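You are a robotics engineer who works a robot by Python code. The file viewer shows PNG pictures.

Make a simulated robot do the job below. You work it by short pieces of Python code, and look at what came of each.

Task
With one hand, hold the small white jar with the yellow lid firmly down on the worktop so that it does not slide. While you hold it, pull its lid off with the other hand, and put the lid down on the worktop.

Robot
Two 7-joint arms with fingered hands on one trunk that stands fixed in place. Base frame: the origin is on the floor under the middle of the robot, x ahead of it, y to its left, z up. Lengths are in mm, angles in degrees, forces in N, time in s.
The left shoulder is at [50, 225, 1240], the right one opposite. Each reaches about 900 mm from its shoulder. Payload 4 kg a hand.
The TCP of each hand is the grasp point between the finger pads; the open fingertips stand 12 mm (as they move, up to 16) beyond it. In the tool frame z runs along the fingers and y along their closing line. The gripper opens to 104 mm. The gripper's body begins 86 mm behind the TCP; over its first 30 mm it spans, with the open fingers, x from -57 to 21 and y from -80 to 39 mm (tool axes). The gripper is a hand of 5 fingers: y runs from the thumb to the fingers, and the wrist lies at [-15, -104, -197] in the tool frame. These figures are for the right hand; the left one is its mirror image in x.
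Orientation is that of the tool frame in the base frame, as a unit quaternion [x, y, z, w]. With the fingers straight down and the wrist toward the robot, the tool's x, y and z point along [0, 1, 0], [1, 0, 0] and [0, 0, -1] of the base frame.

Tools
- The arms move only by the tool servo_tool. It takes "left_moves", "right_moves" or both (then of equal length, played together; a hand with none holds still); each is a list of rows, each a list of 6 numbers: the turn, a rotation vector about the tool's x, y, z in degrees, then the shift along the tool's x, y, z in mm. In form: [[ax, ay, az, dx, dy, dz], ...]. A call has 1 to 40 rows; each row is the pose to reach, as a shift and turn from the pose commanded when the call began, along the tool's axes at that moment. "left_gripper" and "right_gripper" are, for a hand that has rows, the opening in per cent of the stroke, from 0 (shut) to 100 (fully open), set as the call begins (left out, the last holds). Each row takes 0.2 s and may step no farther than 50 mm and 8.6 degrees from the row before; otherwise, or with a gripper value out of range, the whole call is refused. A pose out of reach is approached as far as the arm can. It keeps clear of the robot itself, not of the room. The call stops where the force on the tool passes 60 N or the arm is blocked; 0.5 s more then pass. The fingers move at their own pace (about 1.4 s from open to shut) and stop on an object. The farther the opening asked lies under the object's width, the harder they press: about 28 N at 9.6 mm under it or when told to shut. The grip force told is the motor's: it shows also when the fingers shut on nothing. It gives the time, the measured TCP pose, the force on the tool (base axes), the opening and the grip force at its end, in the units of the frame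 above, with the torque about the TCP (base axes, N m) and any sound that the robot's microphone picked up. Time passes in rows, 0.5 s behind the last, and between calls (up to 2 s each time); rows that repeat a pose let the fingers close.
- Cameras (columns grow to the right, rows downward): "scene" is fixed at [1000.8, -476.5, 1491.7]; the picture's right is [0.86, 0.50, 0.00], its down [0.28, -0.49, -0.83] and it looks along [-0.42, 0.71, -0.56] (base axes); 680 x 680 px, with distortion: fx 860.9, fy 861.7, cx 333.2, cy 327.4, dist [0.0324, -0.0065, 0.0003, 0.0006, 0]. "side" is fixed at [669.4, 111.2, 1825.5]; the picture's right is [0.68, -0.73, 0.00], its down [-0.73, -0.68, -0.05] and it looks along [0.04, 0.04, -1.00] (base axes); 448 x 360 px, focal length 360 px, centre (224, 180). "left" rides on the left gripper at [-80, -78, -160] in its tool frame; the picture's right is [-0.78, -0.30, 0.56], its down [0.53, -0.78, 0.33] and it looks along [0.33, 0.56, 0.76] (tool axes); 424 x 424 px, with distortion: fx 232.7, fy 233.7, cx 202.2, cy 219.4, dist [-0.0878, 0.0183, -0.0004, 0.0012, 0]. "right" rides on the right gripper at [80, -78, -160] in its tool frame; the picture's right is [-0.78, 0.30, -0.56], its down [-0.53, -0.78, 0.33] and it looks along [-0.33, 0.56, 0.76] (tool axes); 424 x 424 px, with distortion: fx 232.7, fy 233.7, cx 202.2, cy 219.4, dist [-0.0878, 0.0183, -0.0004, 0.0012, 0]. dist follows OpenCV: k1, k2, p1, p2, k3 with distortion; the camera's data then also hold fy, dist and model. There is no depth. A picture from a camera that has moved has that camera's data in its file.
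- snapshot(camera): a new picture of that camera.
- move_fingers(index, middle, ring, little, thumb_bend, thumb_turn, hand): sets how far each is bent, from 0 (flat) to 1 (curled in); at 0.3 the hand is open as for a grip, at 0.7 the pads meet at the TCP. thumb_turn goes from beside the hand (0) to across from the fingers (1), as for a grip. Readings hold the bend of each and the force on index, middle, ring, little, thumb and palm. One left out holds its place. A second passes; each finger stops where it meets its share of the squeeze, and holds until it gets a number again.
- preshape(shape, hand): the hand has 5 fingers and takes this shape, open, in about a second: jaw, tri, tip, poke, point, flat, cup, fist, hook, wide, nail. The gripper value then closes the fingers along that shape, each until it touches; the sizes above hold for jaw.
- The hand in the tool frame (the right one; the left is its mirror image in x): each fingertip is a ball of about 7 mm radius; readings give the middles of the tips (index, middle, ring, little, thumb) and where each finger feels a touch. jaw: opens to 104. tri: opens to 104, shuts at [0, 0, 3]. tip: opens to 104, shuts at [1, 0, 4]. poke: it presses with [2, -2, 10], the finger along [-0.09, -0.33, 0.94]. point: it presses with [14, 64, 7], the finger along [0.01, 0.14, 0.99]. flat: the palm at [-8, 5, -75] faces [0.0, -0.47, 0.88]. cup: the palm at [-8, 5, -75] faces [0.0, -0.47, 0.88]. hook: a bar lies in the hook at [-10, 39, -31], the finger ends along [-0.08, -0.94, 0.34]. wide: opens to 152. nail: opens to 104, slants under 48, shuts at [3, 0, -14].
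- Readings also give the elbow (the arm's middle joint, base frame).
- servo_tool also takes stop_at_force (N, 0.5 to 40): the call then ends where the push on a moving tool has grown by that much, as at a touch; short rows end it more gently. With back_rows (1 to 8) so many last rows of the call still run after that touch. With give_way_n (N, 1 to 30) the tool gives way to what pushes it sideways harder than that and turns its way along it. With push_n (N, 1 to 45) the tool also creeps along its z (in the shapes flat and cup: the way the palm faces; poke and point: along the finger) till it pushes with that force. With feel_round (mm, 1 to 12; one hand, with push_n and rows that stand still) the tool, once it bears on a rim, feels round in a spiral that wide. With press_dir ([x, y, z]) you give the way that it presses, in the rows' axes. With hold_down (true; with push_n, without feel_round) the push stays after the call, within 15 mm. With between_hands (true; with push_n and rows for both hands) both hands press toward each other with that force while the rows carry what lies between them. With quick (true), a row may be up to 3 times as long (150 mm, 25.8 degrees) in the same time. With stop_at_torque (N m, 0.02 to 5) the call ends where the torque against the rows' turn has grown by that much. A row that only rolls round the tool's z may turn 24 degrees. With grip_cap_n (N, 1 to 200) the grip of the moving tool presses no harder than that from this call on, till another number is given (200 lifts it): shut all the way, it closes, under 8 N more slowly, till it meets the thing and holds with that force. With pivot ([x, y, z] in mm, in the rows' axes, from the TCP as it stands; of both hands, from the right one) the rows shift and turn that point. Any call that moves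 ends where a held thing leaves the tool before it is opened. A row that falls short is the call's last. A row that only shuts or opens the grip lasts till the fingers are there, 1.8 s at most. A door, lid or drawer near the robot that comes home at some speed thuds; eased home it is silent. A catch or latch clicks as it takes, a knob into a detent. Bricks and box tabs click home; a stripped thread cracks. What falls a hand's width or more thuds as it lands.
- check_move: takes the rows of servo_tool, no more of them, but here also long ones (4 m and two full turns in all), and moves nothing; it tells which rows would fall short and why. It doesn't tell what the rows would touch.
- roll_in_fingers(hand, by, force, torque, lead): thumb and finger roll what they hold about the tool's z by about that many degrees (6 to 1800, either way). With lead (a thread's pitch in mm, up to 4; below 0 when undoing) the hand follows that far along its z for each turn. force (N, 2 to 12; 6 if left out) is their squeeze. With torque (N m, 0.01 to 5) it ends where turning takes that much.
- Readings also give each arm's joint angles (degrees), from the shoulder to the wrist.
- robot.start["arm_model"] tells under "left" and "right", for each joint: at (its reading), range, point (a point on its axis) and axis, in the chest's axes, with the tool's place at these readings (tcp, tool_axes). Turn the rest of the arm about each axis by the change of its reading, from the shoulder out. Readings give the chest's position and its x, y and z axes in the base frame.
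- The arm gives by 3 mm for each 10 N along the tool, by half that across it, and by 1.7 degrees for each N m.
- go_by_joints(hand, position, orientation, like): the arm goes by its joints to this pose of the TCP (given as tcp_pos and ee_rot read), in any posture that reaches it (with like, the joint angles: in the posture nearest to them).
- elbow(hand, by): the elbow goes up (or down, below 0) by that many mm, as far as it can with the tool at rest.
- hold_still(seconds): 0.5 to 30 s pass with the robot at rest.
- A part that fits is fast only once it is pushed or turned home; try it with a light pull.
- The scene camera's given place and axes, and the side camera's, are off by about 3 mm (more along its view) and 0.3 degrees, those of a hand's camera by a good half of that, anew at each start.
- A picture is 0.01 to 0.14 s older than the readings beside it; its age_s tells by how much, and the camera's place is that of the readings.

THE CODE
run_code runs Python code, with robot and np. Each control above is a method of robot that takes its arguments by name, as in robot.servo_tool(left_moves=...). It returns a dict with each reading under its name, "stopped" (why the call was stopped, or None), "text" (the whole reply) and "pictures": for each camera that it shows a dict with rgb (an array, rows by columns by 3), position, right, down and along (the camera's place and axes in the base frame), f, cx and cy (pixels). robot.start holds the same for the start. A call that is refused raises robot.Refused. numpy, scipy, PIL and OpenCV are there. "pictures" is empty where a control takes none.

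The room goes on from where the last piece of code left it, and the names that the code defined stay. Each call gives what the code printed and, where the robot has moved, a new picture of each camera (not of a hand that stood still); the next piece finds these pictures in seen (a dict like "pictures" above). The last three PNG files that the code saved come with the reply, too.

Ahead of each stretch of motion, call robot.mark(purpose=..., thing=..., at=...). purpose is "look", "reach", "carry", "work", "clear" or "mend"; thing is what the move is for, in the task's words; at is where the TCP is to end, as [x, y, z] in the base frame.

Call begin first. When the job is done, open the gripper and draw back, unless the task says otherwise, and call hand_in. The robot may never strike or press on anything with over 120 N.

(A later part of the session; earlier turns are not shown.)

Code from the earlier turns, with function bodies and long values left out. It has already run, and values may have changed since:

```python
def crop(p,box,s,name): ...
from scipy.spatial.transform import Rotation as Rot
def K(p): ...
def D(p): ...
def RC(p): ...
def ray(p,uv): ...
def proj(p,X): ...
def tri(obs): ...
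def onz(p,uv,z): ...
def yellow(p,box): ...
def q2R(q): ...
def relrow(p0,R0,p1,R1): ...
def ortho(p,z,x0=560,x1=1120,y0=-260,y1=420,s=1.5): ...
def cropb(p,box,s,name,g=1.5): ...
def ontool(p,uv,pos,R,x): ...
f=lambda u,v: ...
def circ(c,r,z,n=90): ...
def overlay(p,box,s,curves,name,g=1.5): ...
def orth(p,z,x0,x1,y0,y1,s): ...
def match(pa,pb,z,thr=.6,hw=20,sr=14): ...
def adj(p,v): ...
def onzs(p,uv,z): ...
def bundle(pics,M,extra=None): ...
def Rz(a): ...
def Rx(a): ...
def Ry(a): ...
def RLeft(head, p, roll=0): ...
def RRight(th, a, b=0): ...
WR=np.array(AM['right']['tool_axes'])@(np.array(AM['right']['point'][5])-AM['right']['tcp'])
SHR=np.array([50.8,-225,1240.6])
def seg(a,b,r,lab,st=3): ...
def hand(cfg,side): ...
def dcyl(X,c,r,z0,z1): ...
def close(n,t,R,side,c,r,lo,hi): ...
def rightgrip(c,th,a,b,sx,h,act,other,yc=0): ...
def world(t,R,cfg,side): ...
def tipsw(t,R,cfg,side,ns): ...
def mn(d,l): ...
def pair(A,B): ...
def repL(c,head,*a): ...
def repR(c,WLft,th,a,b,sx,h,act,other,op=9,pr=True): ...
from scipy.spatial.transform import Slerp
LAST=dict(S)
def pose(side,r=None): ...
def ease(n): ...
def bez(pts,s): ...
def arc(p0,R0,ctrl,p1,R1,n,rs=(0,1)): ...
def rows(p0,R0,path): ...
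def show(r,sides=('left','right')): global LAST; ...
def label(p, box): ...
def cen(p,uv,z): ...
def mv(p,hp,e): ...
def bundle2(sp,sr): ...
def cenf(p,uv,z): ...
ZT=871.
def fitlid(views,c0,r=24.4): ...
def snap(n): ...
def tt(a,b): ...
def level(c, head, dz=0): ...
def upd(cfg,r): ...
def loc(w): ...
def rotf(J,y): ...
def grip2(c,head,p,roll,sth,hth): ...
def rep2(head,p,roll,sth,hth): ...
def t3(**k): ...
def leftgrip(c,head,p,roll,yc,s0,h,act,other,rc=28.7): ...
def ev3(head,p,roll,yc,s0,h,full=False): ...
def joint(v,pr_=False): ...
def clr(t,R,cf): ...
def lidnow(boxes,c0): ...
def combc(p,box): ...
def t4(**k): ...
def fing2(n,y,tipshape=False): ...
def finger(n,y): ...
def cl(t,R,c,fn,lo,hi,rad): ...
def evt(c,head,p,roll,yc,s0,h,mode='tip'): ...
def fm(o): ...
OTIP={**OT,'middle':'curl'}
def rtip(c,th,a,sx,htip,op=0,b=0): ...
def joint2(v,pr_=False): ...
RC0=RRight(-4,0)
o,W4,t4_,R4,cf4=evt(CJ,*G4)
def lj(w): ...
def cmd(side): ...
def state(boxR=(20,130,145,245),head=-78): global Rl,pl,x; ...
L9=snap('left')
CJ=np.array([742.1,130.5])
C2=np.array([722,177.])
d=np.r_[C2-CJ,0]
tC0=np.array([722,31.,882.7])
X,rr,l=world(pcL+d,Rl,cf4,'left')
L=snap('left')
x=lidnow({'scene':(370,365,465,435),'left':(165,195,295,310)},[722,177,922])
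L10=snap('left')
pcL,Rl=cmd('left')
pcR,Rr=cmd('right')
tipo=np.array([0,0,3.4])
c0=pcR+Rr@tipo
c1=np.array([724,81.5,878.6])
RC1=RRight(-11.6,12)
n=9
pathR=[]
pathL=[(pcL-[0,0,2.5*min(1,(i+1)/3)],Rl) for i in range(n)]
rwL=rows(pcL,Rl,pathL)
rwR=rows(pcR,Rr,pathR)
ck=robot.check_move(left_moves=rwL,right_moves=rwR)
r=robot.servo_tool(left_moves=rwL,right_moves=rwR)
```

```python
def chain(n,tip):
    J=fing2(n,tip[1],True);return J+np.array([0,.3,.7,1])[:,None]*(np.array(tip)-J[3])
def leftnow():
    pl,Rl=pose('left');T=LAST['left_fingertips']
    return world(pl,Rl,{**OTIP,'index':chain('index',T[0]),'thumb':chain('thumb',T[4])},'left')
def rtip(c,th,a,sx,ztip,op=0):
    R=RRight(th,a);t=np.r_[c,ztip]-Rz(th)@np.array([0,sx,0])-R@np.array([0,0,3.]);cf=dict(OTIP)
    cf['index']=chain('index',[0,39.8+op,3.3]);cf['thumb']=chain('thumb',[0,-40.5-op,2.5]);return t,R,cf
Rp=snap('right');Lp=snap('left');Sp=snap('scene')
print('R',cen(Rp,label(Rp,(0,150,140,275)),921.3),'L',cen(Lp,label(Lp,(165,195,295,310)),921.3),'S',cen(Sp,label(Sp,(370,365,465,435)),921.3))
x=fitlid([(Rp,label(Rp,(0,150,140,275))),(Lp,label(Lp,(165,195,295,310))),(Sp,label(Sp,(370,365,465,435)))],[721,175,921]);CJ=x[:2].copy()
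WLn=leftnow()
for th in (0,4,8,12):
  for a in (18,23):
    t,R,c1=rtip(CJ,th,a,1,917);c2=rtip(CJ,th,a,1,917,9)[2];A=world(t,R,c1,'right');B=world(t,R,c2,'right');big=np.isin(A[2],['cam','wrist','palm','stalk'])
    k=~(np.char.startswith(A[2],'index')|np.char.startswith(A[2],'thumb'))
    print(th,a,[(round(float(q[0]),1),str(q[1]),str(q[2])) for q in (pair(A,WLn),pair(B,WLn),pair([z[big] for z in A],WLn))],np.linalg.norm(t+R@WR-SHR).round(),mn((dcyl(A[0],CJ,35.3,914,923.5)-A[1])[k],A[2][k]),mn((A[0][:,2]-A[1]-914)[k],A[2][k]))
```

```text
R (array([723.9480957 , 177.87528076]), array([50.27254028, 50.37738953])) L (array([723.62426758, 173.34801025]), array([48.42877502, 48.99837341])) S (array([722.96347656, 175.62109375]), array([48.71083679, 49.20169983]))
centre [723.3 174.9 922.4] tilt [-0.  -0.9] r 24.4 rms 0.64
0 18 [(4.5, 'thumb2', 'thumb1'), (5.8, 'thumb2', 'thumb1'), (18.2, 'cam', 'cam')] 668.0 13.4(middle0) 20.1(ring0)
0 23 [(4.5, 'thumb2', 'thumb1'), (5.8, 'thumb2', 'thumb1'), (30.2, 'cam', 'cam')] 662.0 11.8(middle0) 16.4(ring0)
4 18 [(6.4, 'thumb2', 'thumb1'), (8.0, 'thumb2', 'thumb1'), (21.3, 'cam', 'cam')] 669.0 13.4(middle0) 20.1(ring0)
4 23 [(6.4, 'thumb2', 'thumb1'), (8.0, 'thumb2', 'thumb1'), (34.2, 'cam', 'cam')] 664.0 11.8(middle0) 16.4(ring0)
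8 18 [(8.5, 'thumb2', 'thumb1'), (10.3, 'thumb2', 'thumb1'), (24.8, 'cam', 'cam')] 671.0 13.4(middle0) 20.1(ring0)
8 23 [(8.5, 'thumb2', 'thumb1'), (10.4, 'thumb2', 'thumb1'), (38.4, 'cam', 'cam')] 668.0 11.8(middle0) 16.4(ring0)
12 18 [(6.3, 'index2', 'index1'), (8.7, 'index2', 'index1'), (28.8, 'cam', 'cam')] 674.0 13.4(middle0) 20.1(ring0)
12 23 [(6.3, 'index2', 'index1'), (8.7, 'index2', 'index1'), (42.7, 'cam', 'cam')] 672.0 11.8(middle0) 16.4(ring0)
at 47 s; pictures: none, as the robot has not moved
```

```python
CJ=np.array([723.2,175.3]);GR=(6,20,1,916.7)
tG,RG,cG=rtip(CJ,*GR);hov=tG+np.array([1,-8,20.])
pcR,Rr=cmd('right');n=8
pathR=arc(pcR,Rr,[pcR+[0,-6,55],hov+[0,-45,12]],hov,RG,n)
cO=rtip(CJ,*GR,11)[2]
for b,B in pathR:
    A=world(b,B,cO,'right');print(b.round(0),round(pair(A,WLn)[0]),mn(dcyl(A[0],CJ,35.3,ZT,923.5)-A[1],A[2]),mn(dcyl(A[0],(722,-15),20,ZT,903)-A[1],A[2]))
rwR=rows(pcR,Rr,pathR)
ck=robot.check_move(right_moves=rwR+[relrow(pcR,Rr,tG,RG)]);print(ck['text'].split('\n')[0])
if 'every row' in ck['text']:
    robot.mark(purpose='reach',thing='yellow lid',at=tG.round(0).tolist())
    r=robot.servo_tool(right_moves=rwR,right_gripper=84);show(r);print(hov)
```

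```text
[723.  80. 890.] 57 55.7(thumb1) 18.6(little0)
[723.  81. 904.] 66 56.5(thumb1) 29.2(little0)
[724.  88. 922.] 72 52.7(thumb2) 46.8(little0)
[724. 104. 936.] 67 42.9(thumb2) 66.6(little0)
[724. 124. 942.] 58 32.1(thumb2) 84.3(little0)
[724. 143. 943.] 45 21.7(index2) 99.0(little0)
[724. 158. 941.] 34 15.8(index2) 109.8(little0)
[724. 165. 940.] 29 13.6(index2) 115.7(little0)
rows 8 max step 21.1 3.2
every row is in reach
time_s: 49.4
left_tcp_pos: [726.6, 186.9, 890.5]
left_ee_rot: [0.583, 0.691, -0.242, 0.352]
left_wrist_force: [0.8, 0.2, 1.6]
left_ft_torque: [-0.01, 0.01, 0.02]
left_finger_gap: 52.3
left_gripper_force: 28.0
left_shape: tip
left_bend: [0.55, 1.0, 1.0, 1.0, 0.47, 0.99]
left_finger forces: [25.7, 0.0, 0.1, 0.0, 25.5, 0.1]
left_fingertips: [[0.0, 26.9, 3.9], [9.4, -2.1, -59.4], [24.7, -3.9, -65.9], [38.0, -6.2, -69.7], [-1.9, -42.1, 3.8]]
left_touch: [[-2.5, 23.4, 4.3], -, -, -, [-1.5, -36.7, 4.0]]
left_joint angles: [77.8, 38.8, -114.0, 64.9, 51.1, 7.1, 101.0]
left_elbow: [324.5, 429.0, 1171.8]
right_tcp_pos: [725.0, 165.9, 938.5]
right_ee_rot: [0.661, 0.73, 0.116, -0.125]
right_wrist_force: [0.5, 0.6, 0.5]
right_ft_torque: [0.02, 0.02, 0.0]
right_finger_gap: 87.1
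right_gripper_force: 0.1
right_shape: tip
right_bend: [0.36, 0.93, 0.95, 0.96, 0.36, 0.98]
right_finger forces: [0.0, 0.1, 0.0, 0.1, 0.0, 0.0]
right_fingertips: [[0.5, 51.0, 4.4], [-9.2, -3.8, -47.0], [-25.1, -7.4, -54.9], [-35.4, -8.3, -61.6], [0.1, -51.9, 3.4]]
right_joint angles: [76.2, -10.5, -83.7, 34.2, 60.8, -44.1, 52.5]
right_elbow: [382.2, -140.5, 1161.1]
right joints allow a turn about the tool's z of: [20.0, -20.0]
[724.41178098 165.28503854 939.51907786]
at 49 s; pictures: scene, right, side
```

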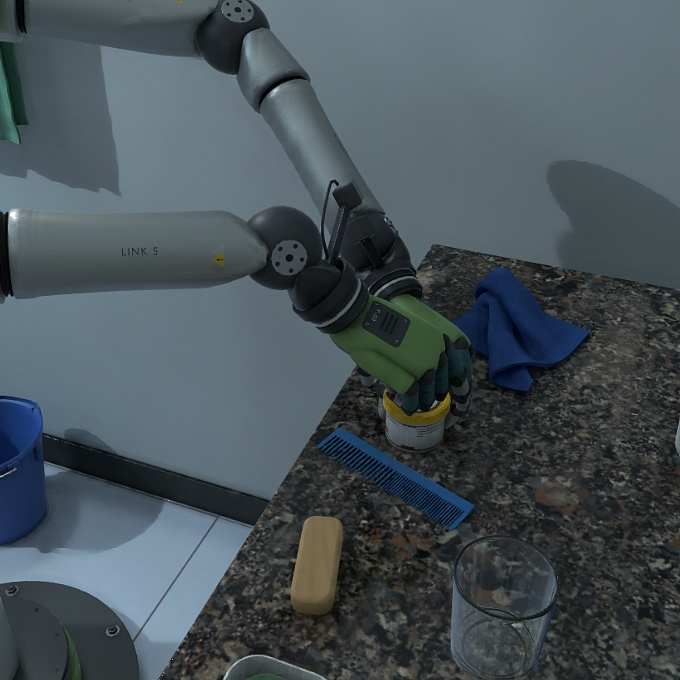

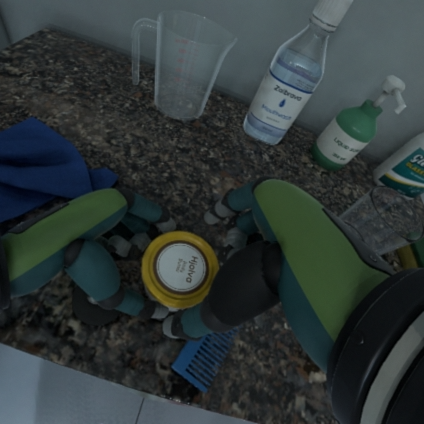

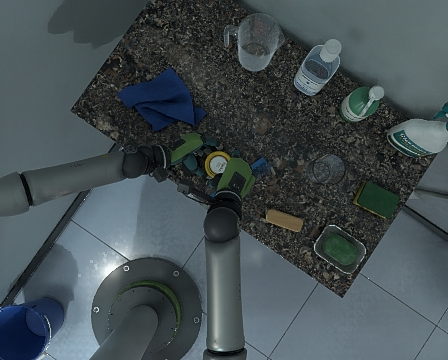

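```python
pl,Rl=pose('left');dn=Rl.T@np.array([0,0,-1.]);lab0=label(snap('left'),(165,195,295,310)).mean(0)
robot.mark(purpose='work',thing='small white jar',at=pl.round(0).tolist())
r=robot.servo_tool(left_moves=[[0,0,0]+list(dn*d) for d in (3,6,8)],stop_at_force=10);show(r,['left'])
if r['left_finger forces'][0]>20 and r['left_tcp_pos'][2]>pl[2]-3.5:
    r=robot.servo_tool(left_moves=[[0]*6]*2,push_n=13,press_dir=[float(v) for v in dn],hold_down=True);show(r,['left'])
L11=snap('left');R11=snap('right')
cropb(L11,(110,100,400,370),3,'a.png',1.7);cropb(R11,(60,160,290,380),4,'b.png',1.9)
print(lab0,label(L11,(165,195,295,310)).mean(0))
```

```text
time_s: 50.8
left_tcp_pos: [726.9, 187.1, 890.2]
left_ee_rot: [0.583, 0.691, -0.242, 0.352]
left_wrist_force: [-0.9, -0.2, 2.4]
left_ft_torque: [-0.05, 0.05, -0.02]
left_finger_gap: 50.3
left_gripper_force: 28.3
left_shape: tip
left_bend: [0.55, 1.0, 1.0, 1.0, 0.48, 0.99]
left_finger forces: [25.3, 0.0, 0.1, 0.0, 25.9, 0.0]
left_fingertips: [[-0.6, 25.8, 4.4], [9.4, -2.1, -59.4], [24.7, -3.9, -65.9], [38.0, -6.2, -69.7], [-1.9, -42.1, 3.8]]
left_touch: [[-2.1, 23.6, 4.7], -, -, -, [-2.1, -36.8, 3.9]]
left_joint angles: [77.9, 38.7, -114.3, 64.7, 51.1, 7.4, 101.3]
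left_elbow: [324.9, 429.1, 1171.4]
left joints allow a turn about the tool's z of: [50.0, -30.0]
stopped in row 3 (left hand): the force on the tool changed by as much as was asked; the commanded pose now lies on the row's line, as far along as the tool got
time_s: 51.4
left_tcp_pos: [727.4, 186.7, 890.9]
left_ee_rot: [0.583, 0.689, -0.244, 0.355]
left_wrist_force: [-1.3, 1.0, 9.8]
left_mean force: [-0.34, 0.37, 6.3]
left_still pressing with: 13
left_ft_torque: [-0.01, 0.12, -0.03]
left_finger_gap: 50.4
left_gripper_force: 28.1
left_shape: tip
left_bend: [0.55, 1.0, 1.0, 1.0, 0.48, 0.99]
left_finger forces: [25.5, 0.0, 0.1, 0.0, 26.5, 0.1]
left_fingertips: [[-2.0, 25.5, 3.6], [9.4, -2.1, -59.4], [24.7, -3.9, -65.9], [38.0, -6.2, -69.7], [-1.9, -42.1, 3.8]]
left_touch: [[-1.5, 23.2, 4.3], -, -, -, [-3.2, -37.6, 4.1]]
left_joint angles: [77.6, 38.6, -114.0, 64.4, 51.1, 7.7, 101.2]
left_elbow: [325.6, 432.3, 1171.3]
left joints allow a turn about the tool's z of: [50.0, -30.0]
[231.70106451 248.68867175] [232.41950758 248.43655303]
at 51 s; pictures: scene, side, a.png, b.png
```

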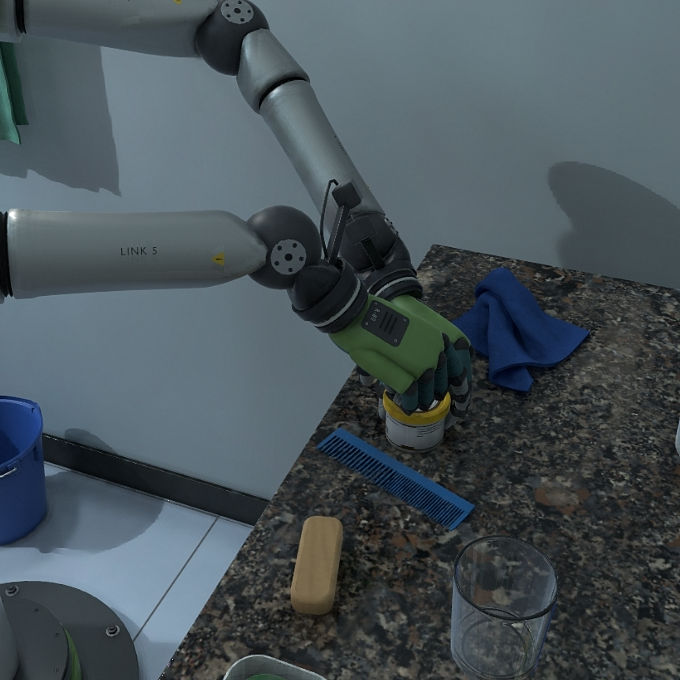

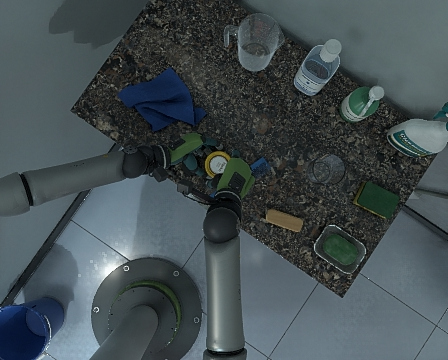

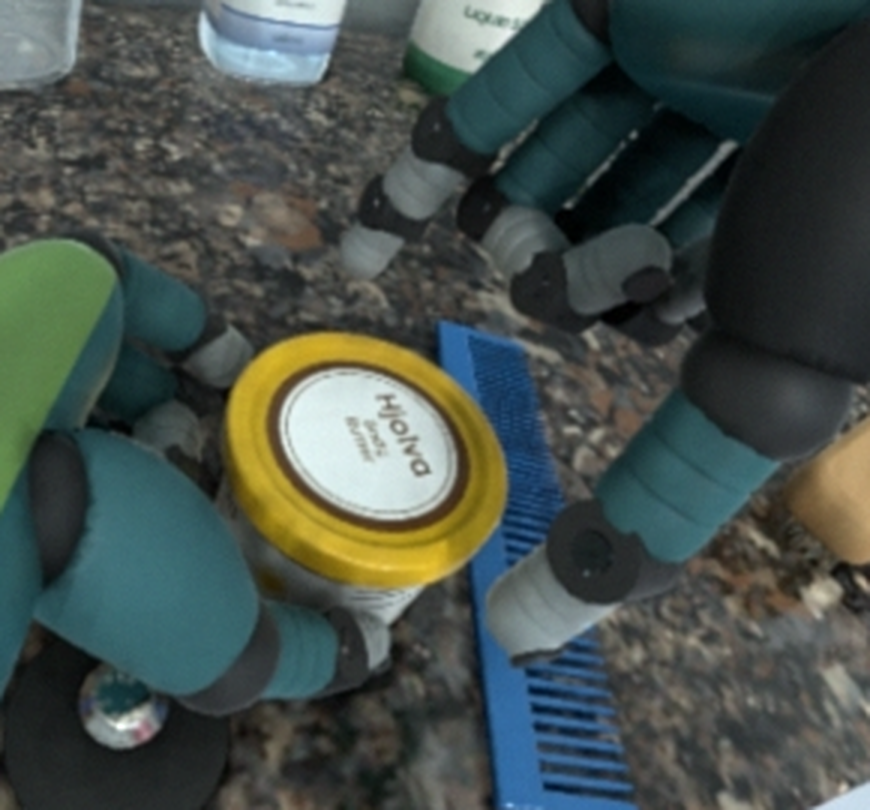

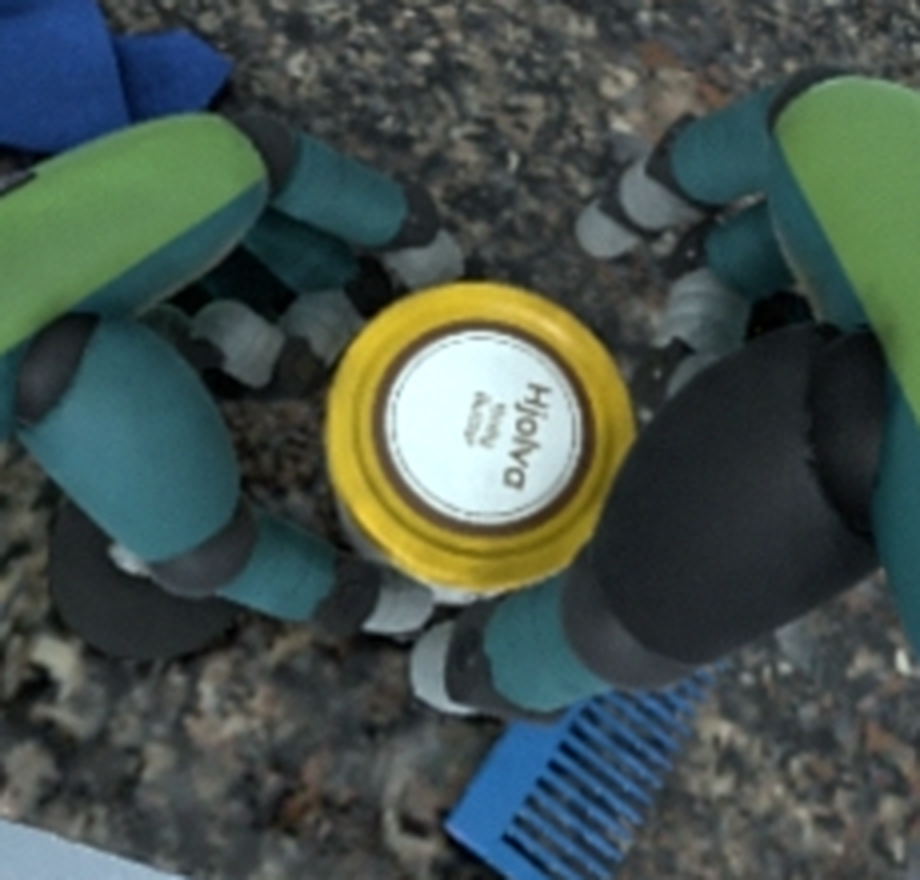

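```python
pr,Rr=pose('right');TR=pr+np.array(LAST['right_fingertips'])@Rr.T;print(TR[[0,4]].round(1))
labR=label(R11,(130,220,230,318));labL=label(L11,(165,195,295,310))
for z in (919,921.3,923.5): print(z,cen(R11,labR,z),cen(L11,labL,z))
obsT=[(R11,(60+607/4-.4,160+228/4-.4),0),(L11,(110+366/3-.3,100+250/3-.3),0),(R11,(60+450/4-.4,160+665/4-.4),4),(L11,(110+528/3-.3,100+618/3-.3),4)]
for p,uv,k in obsT: print(k,np.round(uv,1),proj(p,TR[k]).round(1))
print(tri([o[:2] for o in obsT[:2]]),tri([o[:2] for o in obsT[2:]]))
x=fitlid([(R11,labR),(L11,labL)],[723,175,921])
cur=[(circ(x[:2],35.3,914),(255,0,0)),(circ(x[:2],34.5,923),(255,0,0))]+[(circ(t[:2],1,t[2]),(255,0,255)) for t in TR[[0,4]]]
overlay(L11,(110,100,400,370),3,cur,'a.png',1.7);overlay(R11,(60,160,290,380),4,cur,'b.png',1.9)
```

```text
[[775.3 172.5 934.9]
 [672.9 161.8 935.1]]
919 (array([722.23964844, 175.58115234]), array([50.37876892, 51.07782288])) (array([725.81391602, 172.09205322]), array([50.12944641, 50.79793396]))
921.3 (array([721.30854492, 175.61489258]), array([49.79562378, 50.48658447])) (array([724.02382813, 173.28780518]), array([49.21076355, 49.86700134]))
923.5 (array([720.41791992, 175.64716797]), array([49.23783264, 49.92105103])) (array([722.31152344, 174.43156738]), array([48.3320282 , 48.97654724]))
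0 [211.4 216.6] [[210.7 215.4]]
0 [231.7 183. ] [[226.3 185.7]]
4 [172.1 325.8] [[173.7 322.9]]
4 [285.7 305.7] [[280.3 306. ]]
(array([768.6, 171.9, 943. ]), [0.1, 0.1]) (array([670. , 162.6, 941.4]), [0.4, 0.4])
centre [719.4 175.8 926.9] tilt [ 1.5 -1.4] r 24.3 rms 0.22
at 51 s; pictures: a.png, b.png
```

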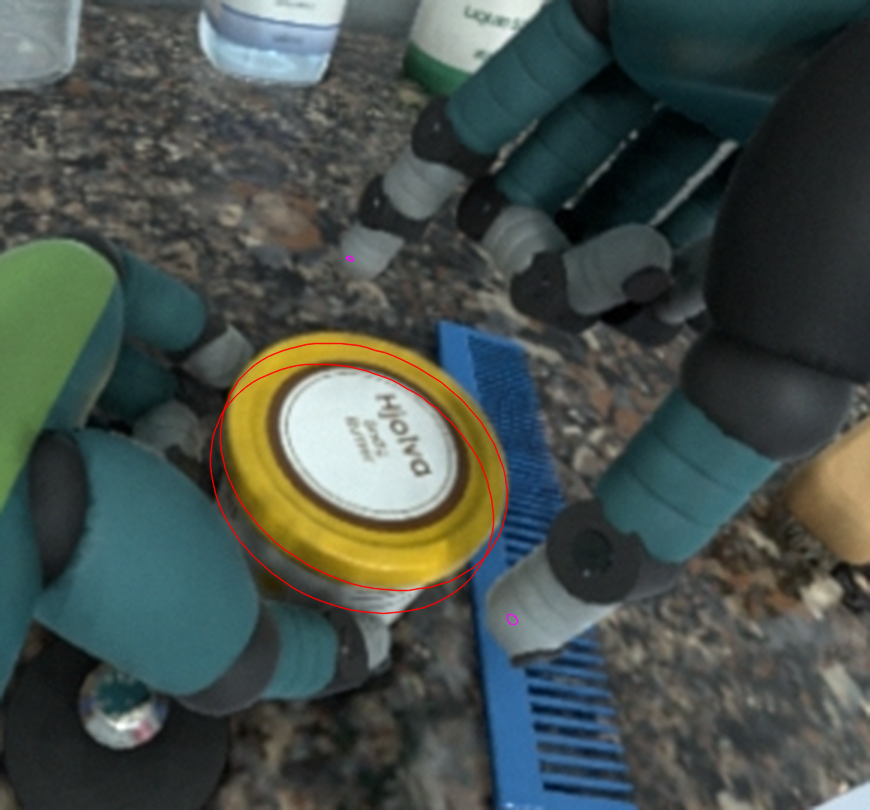

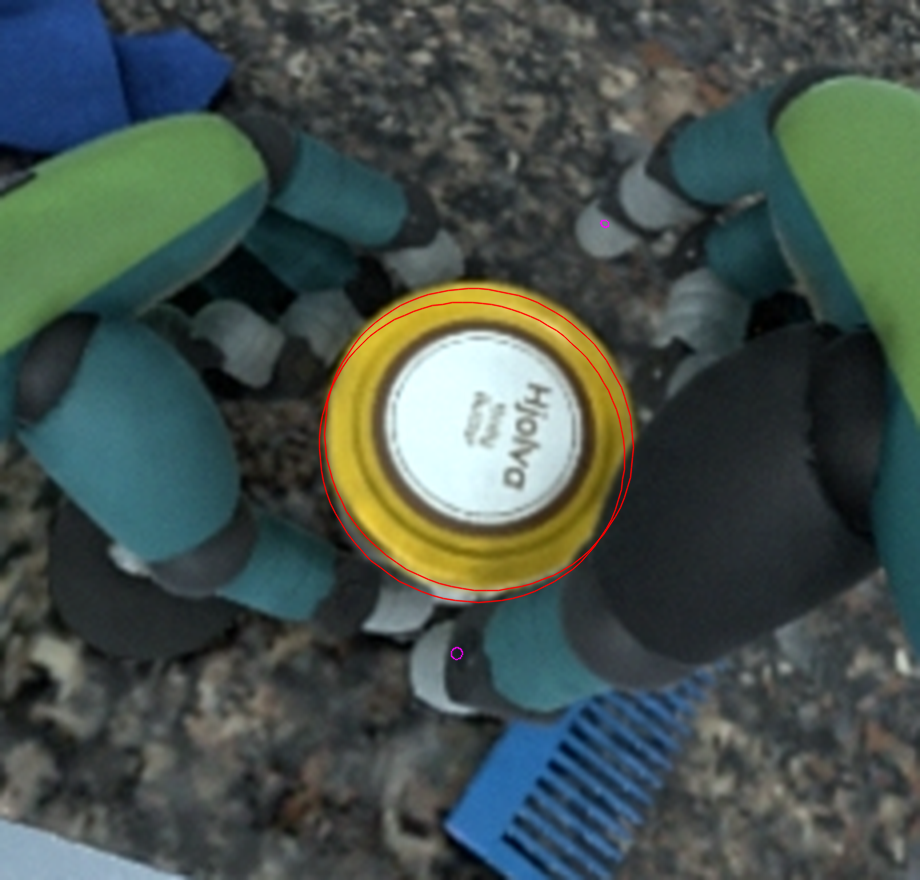

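```python
CJ=np.array([723.5,175.6]);GR=(6,20,1,916.8)
tG,RG,cG=rtip(CJ,*GR)
pcR,Rr=cmd('right');print(pcR,tG)
rwR=rows(pcR,Rr,arc(pcR,Rr,[],tG,RG,3))
robot.mark(purpose='reach',thing='yellow lid',at=tG.round(0).tolist())
r=robot.servo_tool(right_moves=rwR);show(r)
pr,Rr=pose('right');TR=pr+np.array(LAST['right_fingertips'])@Rr.T;print(TR[[0,4]].round(1))
L12=snap('left');R12=snap('right')
cropb(L12,(140,150,340,350),5,'a.png',1.7);cropb(R12,(90,170,280,360),5,'b.png',1.9);cropb(snap('scene'),(350,350,500,480),6,'c.png',1.6)
print(label(L12,(165,195,295,310)).mean(0))
```

```text
[724.09224569 165.41820995 939.77378062] [723.71178098 173.58503854 919.61907786]
rows 3 max step 9.7 0.3
time_s: 52.5
left_tcp_pos: [727.4, 186.7, 890.6]
left_ee_rot: [0.583, 0.689, -0.244, 0.355]
left_wrist_force: [-1.6, 1.5, 10.1]
left_still pressing with: 13
left_ft_torque: [-0.08, 0.15, -0.02]
left_finger_gap: 51.9
left_gripper_force: 28.1
left_shape: tip
left_bend: [0.55, 1.0, 1.0, 1.0, 0.48, 0.99]
left_finger forces: [25.4, 0.0, 0.0, 0.0, 26.7, 0.1]
left_fingertips: [[-2.0, 25.5, 3.6], [9.4, -2.1, -59.4], [24.7, -3.9, -65.9], [38.0, -6.2, -69.7], [-1.9, -42.1, 3.8]]
left_touch: [[-2.0, 23.2, 2.9], -, -, -, [-2.9, -37.2, 4.1]]
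left_joint angles: [77.6, 38.5, -114.2, 64.2, 51.1, 7.9, 101.4]
left_elbow: [325.6, 432.3, 1171.3]
right_tcp_pos: [722.8, 173.1, 918.7]
right_ee_rot: [0.658, 0.732, 0.117, -0.13]
right_wrist_force: [-0.2, 0.4, -0.2]
right_ft_torque: [0.03, -0.02, 0.03]
right_finger_gap: 87.1
right_gripper_force: 0.1
right_shape: tip
right_bend: [0.36, 0.93, 0.95, 0.96, 0.36, 0.98]
right_finger forces: [0.1, 0.0, 0.0, 0.0, 0.0, 0.1]
right_fingertips: [[0.5, 51.0, 4.4], [-9.2, -3.8, -47.0], [-25.1, -7.4, -54.9], [-35.4, -8.3, -61.6], [0.1, -51.9, 3.4]]
right_joint angles: [74.3, -13.5, -82.8, 28.5, 61.7, -41.5, 48.7]
right_elbow: [374.4, -125.4, 1154.9]
right joints allow a turn about the tool's z of: [10.0, -20.0]
[[773.3 180.5 914.8]
 [671.1 168.8 915.5]]
[267.90903308 268.36959288]
at 52 s; pictures: scene, right, side, a.png, b.png, c.png
```

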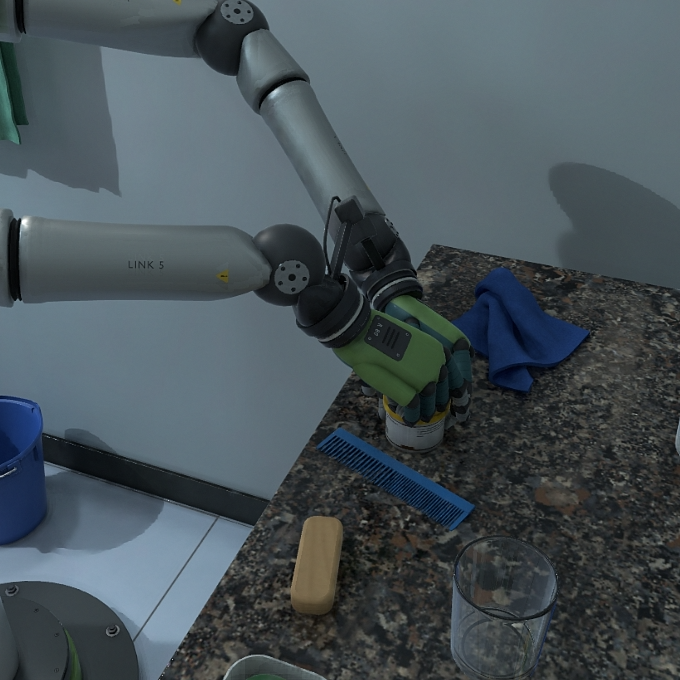

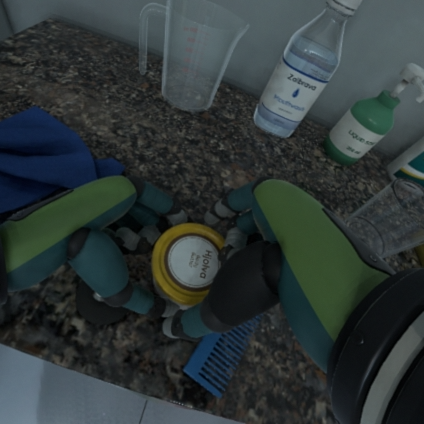

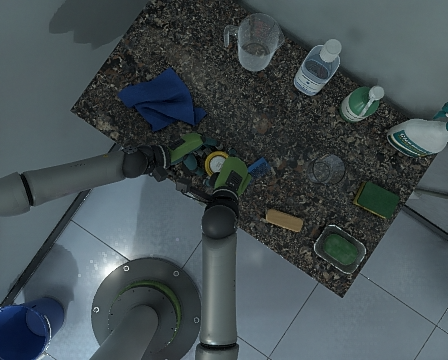

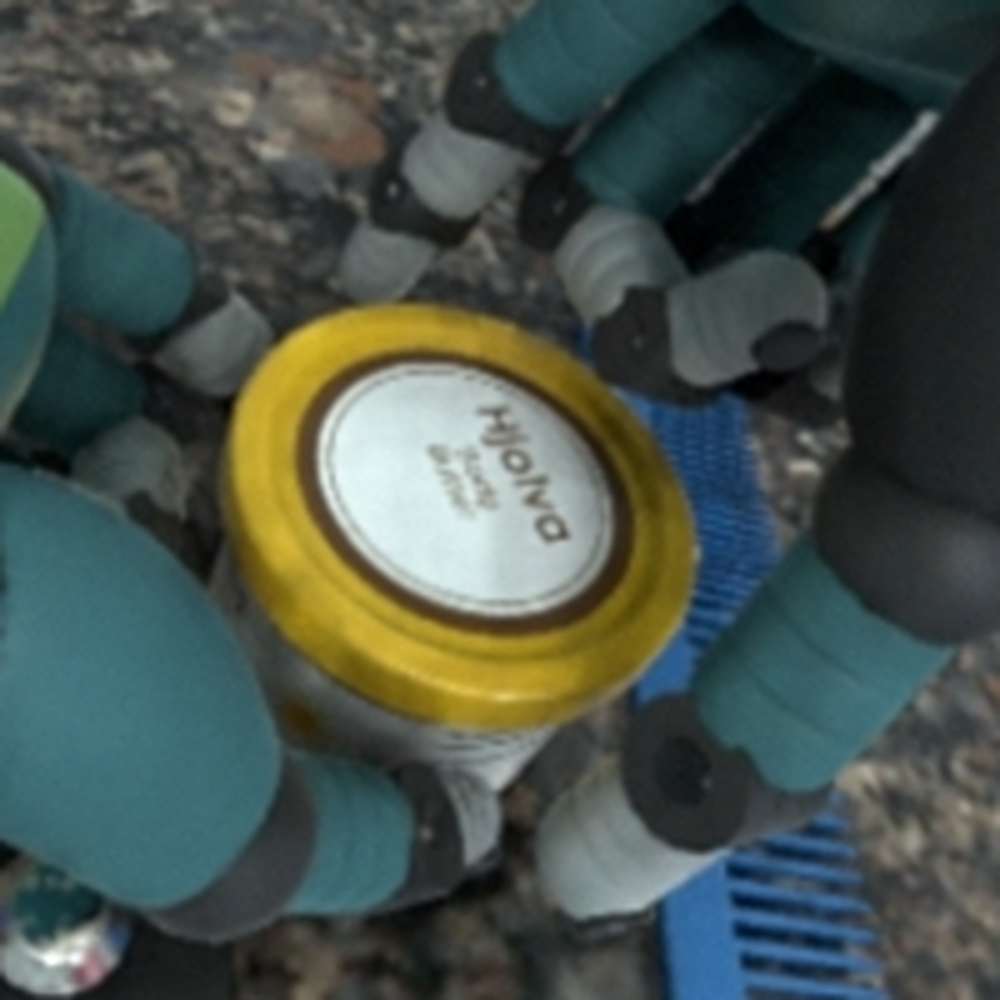

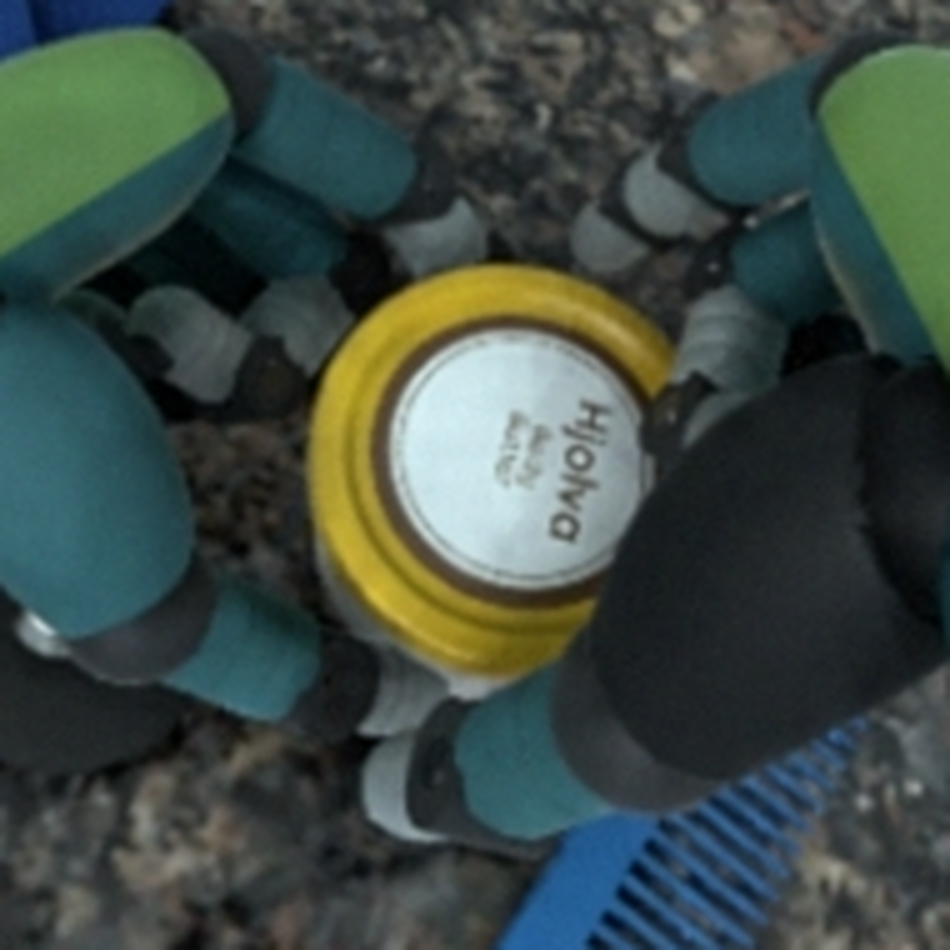

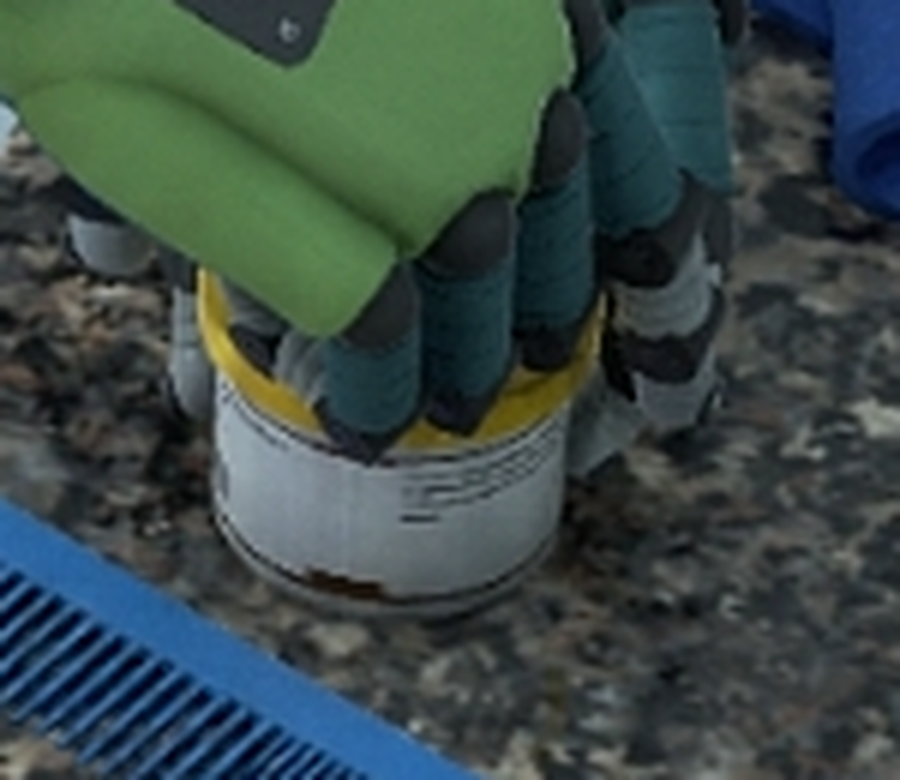

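```python
up=Rr.T@np.array([0.3,0.3,1.])
r=robot.servo_tool(right_moves=[[0,0,0]+[float(v) for v in up]]*5,right_gripper=0);show(r)
if r['right_finger forces'][0]<20:
    r=robot.servo_tool(right_moves=[[0]*6],right_gripper=0);show(r)
pr,Rr=pose('right');print((pr+np.array(LAST['right_fingertips'])@Rr.T)[[0,4]].round(1),[(pr+Rr@np.array(w)).round(1) for w in r.get('right_touch',[]) if w is not None])
print(cmd('left')[0])
L12=snap('left');R12=snap('right')
cropb(L12,(140,150,340,350),5,'a.png',1.7);cropb(R12,(90,170,280,360),5,'b.png',1.9);cropb(snap('scene'),(350,350,500,480),6,'c.png',1.6)
```

```text
time_s: 53.9
left_tcp_pos: [727.4, 186.8, 890.6]
left_ee_rot: [0.583, 0.688, -0.245, 0.356]
left_wrist_force: [-0.5, 1.2, 10.1]
left_mean force: [-1.68, 1.04, 10.76]
left_still pressing with: 13
left_ft_torque: [-0.06, 0.11, 0.01]
left_finger_gap: 51.9
left_gripper_force: 28.1
left_shape: tip
left_bend: [0.55, 1.0, 1.0, 1.0, 0.48, 0.99]
left_finger forces: [25.5, 0.0, 0.0, 0.0, 26.4, 0.0]
left_fingertips: [[-2.0, 25.5, 3.6], [9.4, -2.1, -59.4], [24.7, -3.9, -65.9], [38.0, -6.2, -69.7], [-1.9, -42.1, 3.8]]
left_touch: [[-2.0, 22.9, 3.5], -, -, -, [-3.5, -36.9, 4.0]]
left_joint angles: [77.6, 38.5, -114.2, 64.3, 51.1, 7.9, 101.4]
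left_elbow: [325.6, 432.3, 1171.3]
right_tcp_pos: [722.8, 173.4, 919.7]
right_ee_rot: [0.659, 0.732, 0.117, -0.129]
right_wrist_force: [-0.3, 0.1, 0.9]
right_mean force: [0.13, 0.0, -0.3]
right_ft_torque: [-0.02, 0.01, -0.03]
right_finger_gap: 62.9
right_gripper_force: 28.0
right_shape: tip
right_bend: [0.45, 0.95, 0.98, 0.99, 0.46, 1.0]
right_finger forces: [25.9, 0.0, 0.0, 0.0, 25.7, 0.1]
right_fingertips: [[-0.4, 38.8, 4.4], [-8.5, -2.8, -51.1], [-25.2, -7.1, -58.5], [-35.8, -7.9, -64.9], [1.5, -40.0, 2.9]]
right_touch: [[-0.1, 34.8, 3.8], -, -, -, [-0.1, -36.4, 2.8]]
right_joint angles: [74.5, -13.7, -82.7, 28.1, 61.7, -41.5, 48.7]
right_elbow: [374.4, -122.0, 1152.2]
right joints allow a turn about the tool's z of: [10.0, -20.0]
[[761.3 178.6 915.5]
 [682.8 171.6 917.4]] [array([757.3, 178.2, 916.1]), array([686.5, 170.5, 917. ])]
[727.19702454 186.56684252 884.12201209]
at 54 s; pictures: scene, right, side, a.png, b.png, c.png
```

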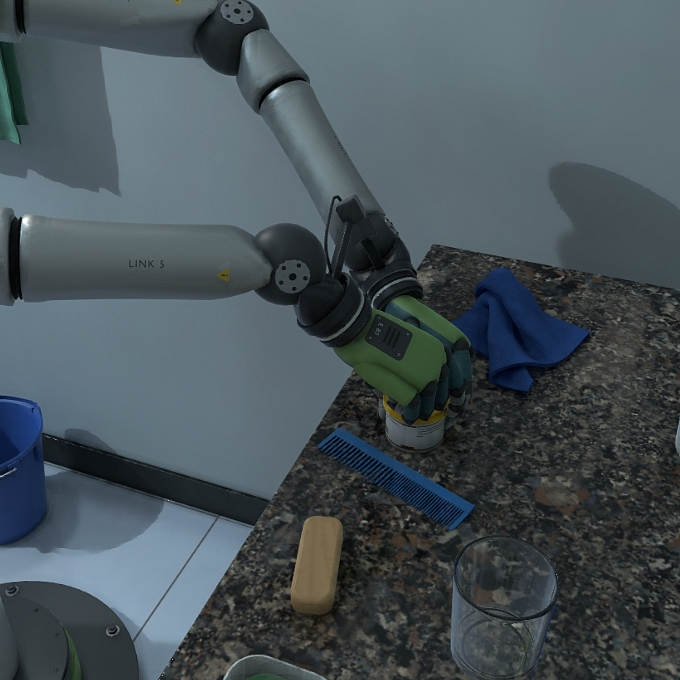

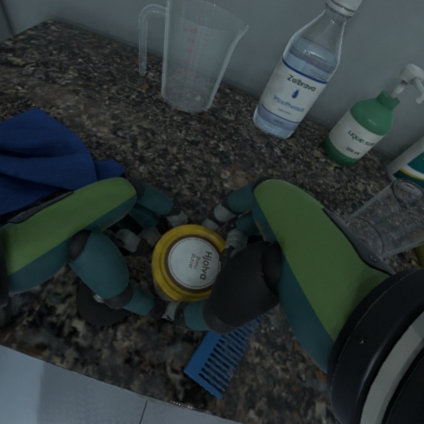

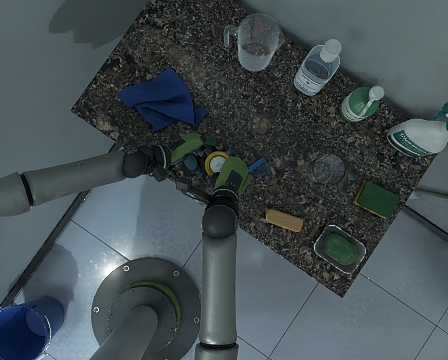

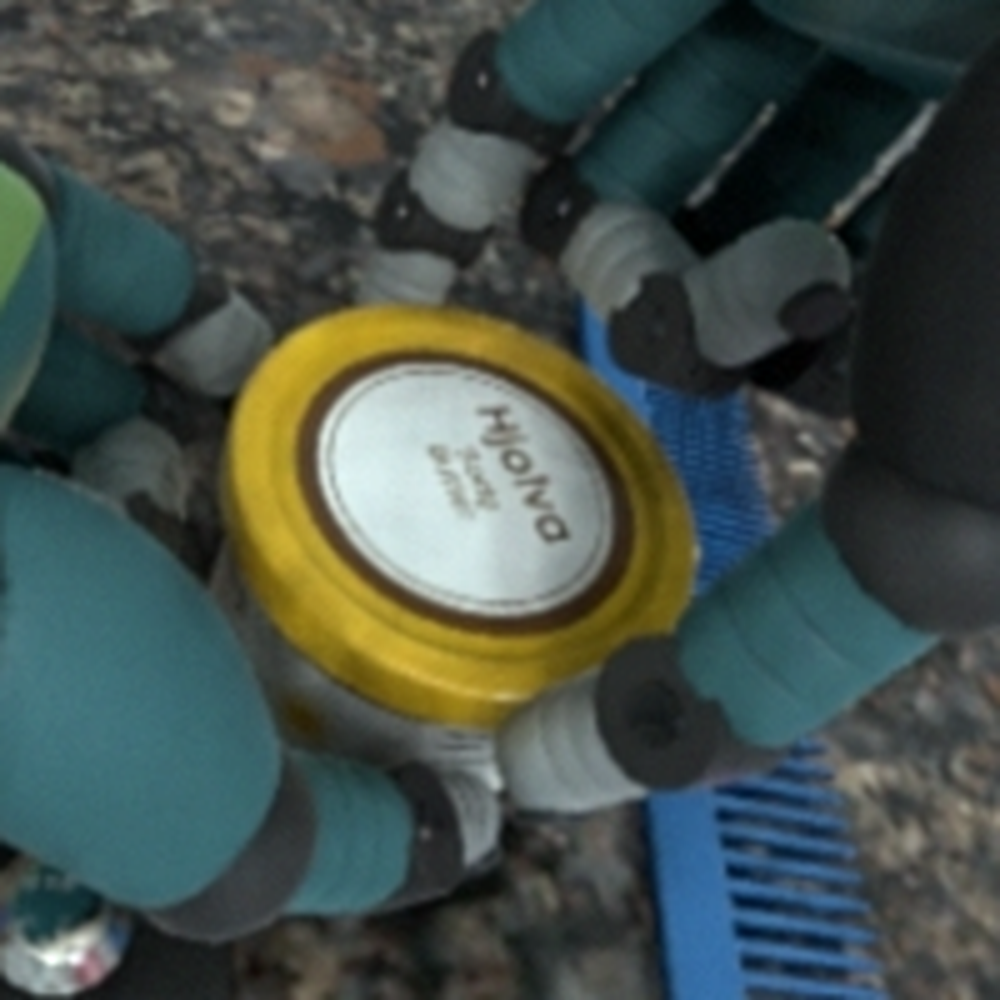

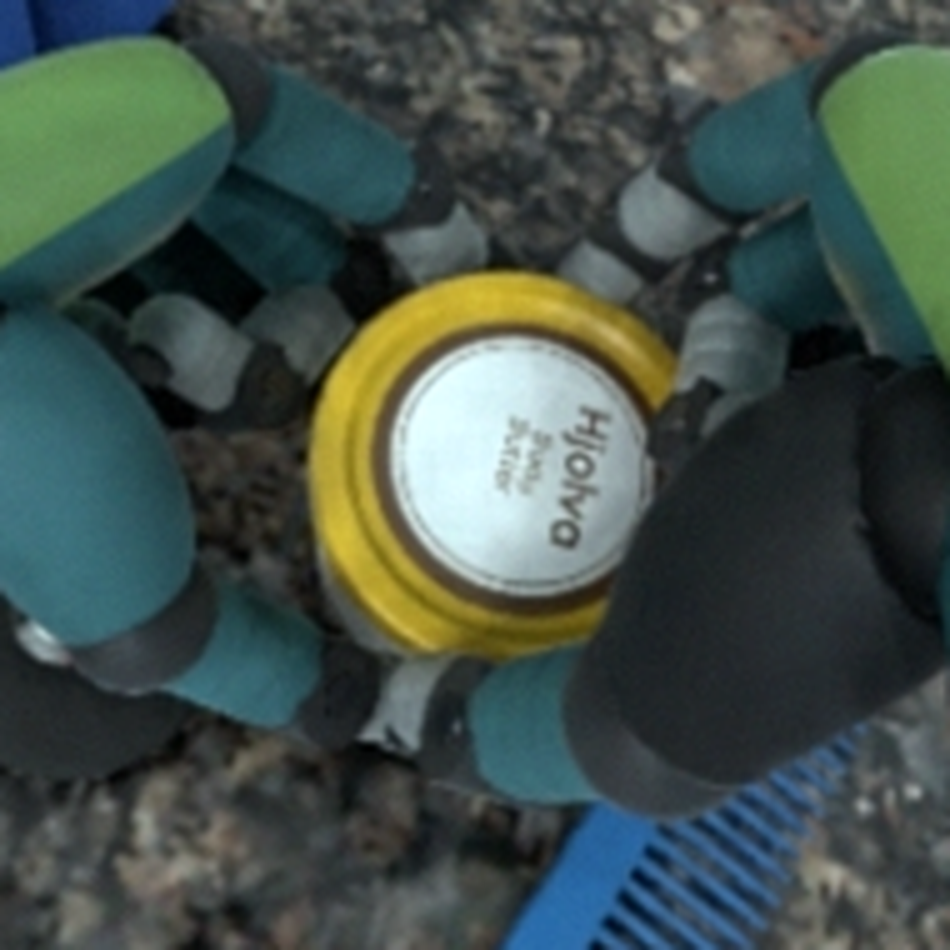

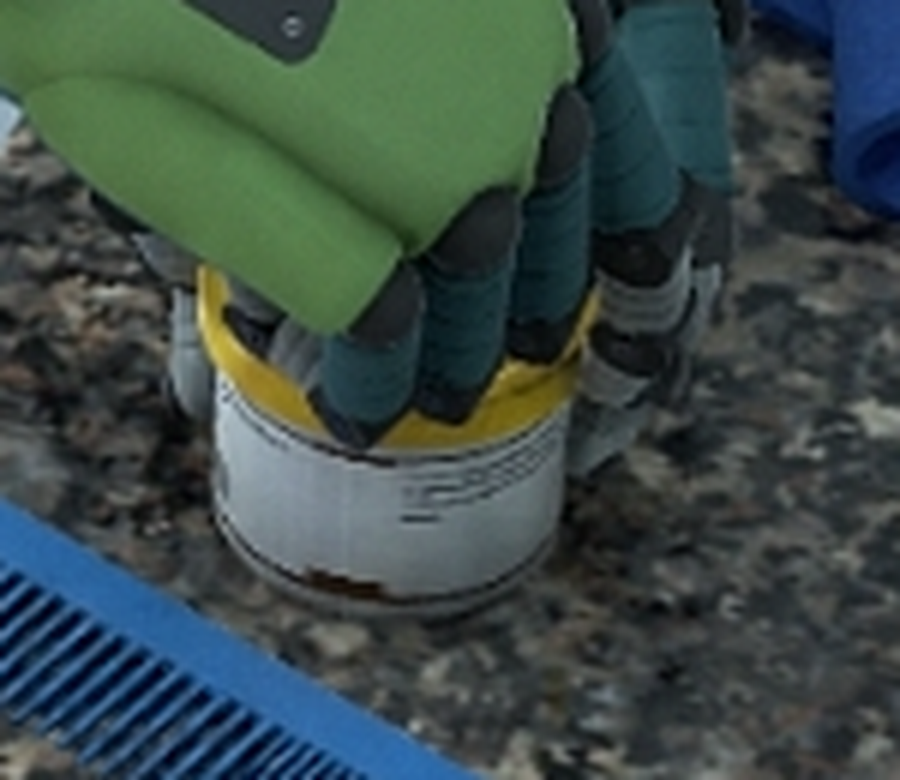

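```python
pl,Rl=pose('left');dn=Rl.T@np.array([0,0,-1.])
robot.mark(purpose='work',thing='small white jar',at=pl.round(0).tolist())
r=robot.servo_tool(left_moves=[[0]*6]*3,push_n=18,press_dir=[float(v) for v in dn],hold_down=True);show(r)
```

```text
time_s: 55.0
left_tcp_pos: [728.4, 186.9, 888.5]
left_ee_rot: [0.583, 0.688, -0.244, 0.357]
left_wrist_force: [-2.3, 1.7, 15.7]
left_mean force: [-1.69, 1.27, 14.07]
left_still pressing with: 18
left_ft_torque: [-0.11, 0.18, -0.07]
left_finger_gap: 51.9
left_gripper_force: 27.9
left_shape: tip
left_bend: [0.55, 1.0, 1.0, 1.0, 0.48, 0.98]
left_finger forces: [24.6, 0.1, 0.0, 0.1, 26.9, 0.1]
left_fingertips: [[-2.0, 25.5, 3.6], [9.4, -2.1, -59.4], [24.7, -3.9, -65.9], [38.0, -6.2, -69.7], [-3.4, -42.6, 3.7]]
left_touch: [[-3.0, 22.6, 4.0], -, -, -, [-2.5, -37.0, 4.2]]
left_joint angles: [77.4, 38.4, -114.2, 63.9, 51.1, 8.3, 101.5]
left_elbow: [328.8, 427.9, 1172.4]
right_tcp_pos: [722.5, 173.4, 919.7]
right_ee_rot: [0.659, 0.732, 0.117, -0.129]
right_wrist_force: [1.1, -0.4, 0.2]
right_mean force: [-0.26, 0.02, 0.27]
right_ft_torque: [0.0, 0.0, -0.05]
right_finger_gap: 60.5
right_gripper_force: 27.9
right_shape: tip
right_bend: [0.45, 1.0, 1.0, 1.0, 0.47, 1.0]
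right_finger forces: [27.4, 0.1, 0.0, 0.0, 26.9, 0.0]
right_fingertips: [[-0.4, 38.8, 4.4], [-8.9, -2.2, -59.5], [-25.4, -4.7, -65.0], [-36.8, -6.3, -70.9], [-0.1, -39.0, 3.0]]
right_touch: [[0.1, 36.0, 4.0], -, -, -, [0.2, -35.2, 2.7]]
right_joint angles: [74.4, -13.7, -82.7, 28.1, 61.7, -41.5, 48.7]
right_elbow: [374.4, -122.0, 1152.2]
left joints allow a turn about the tool's z of: [50.0, -30.0]
at 55 s; pictures: scene, side
```

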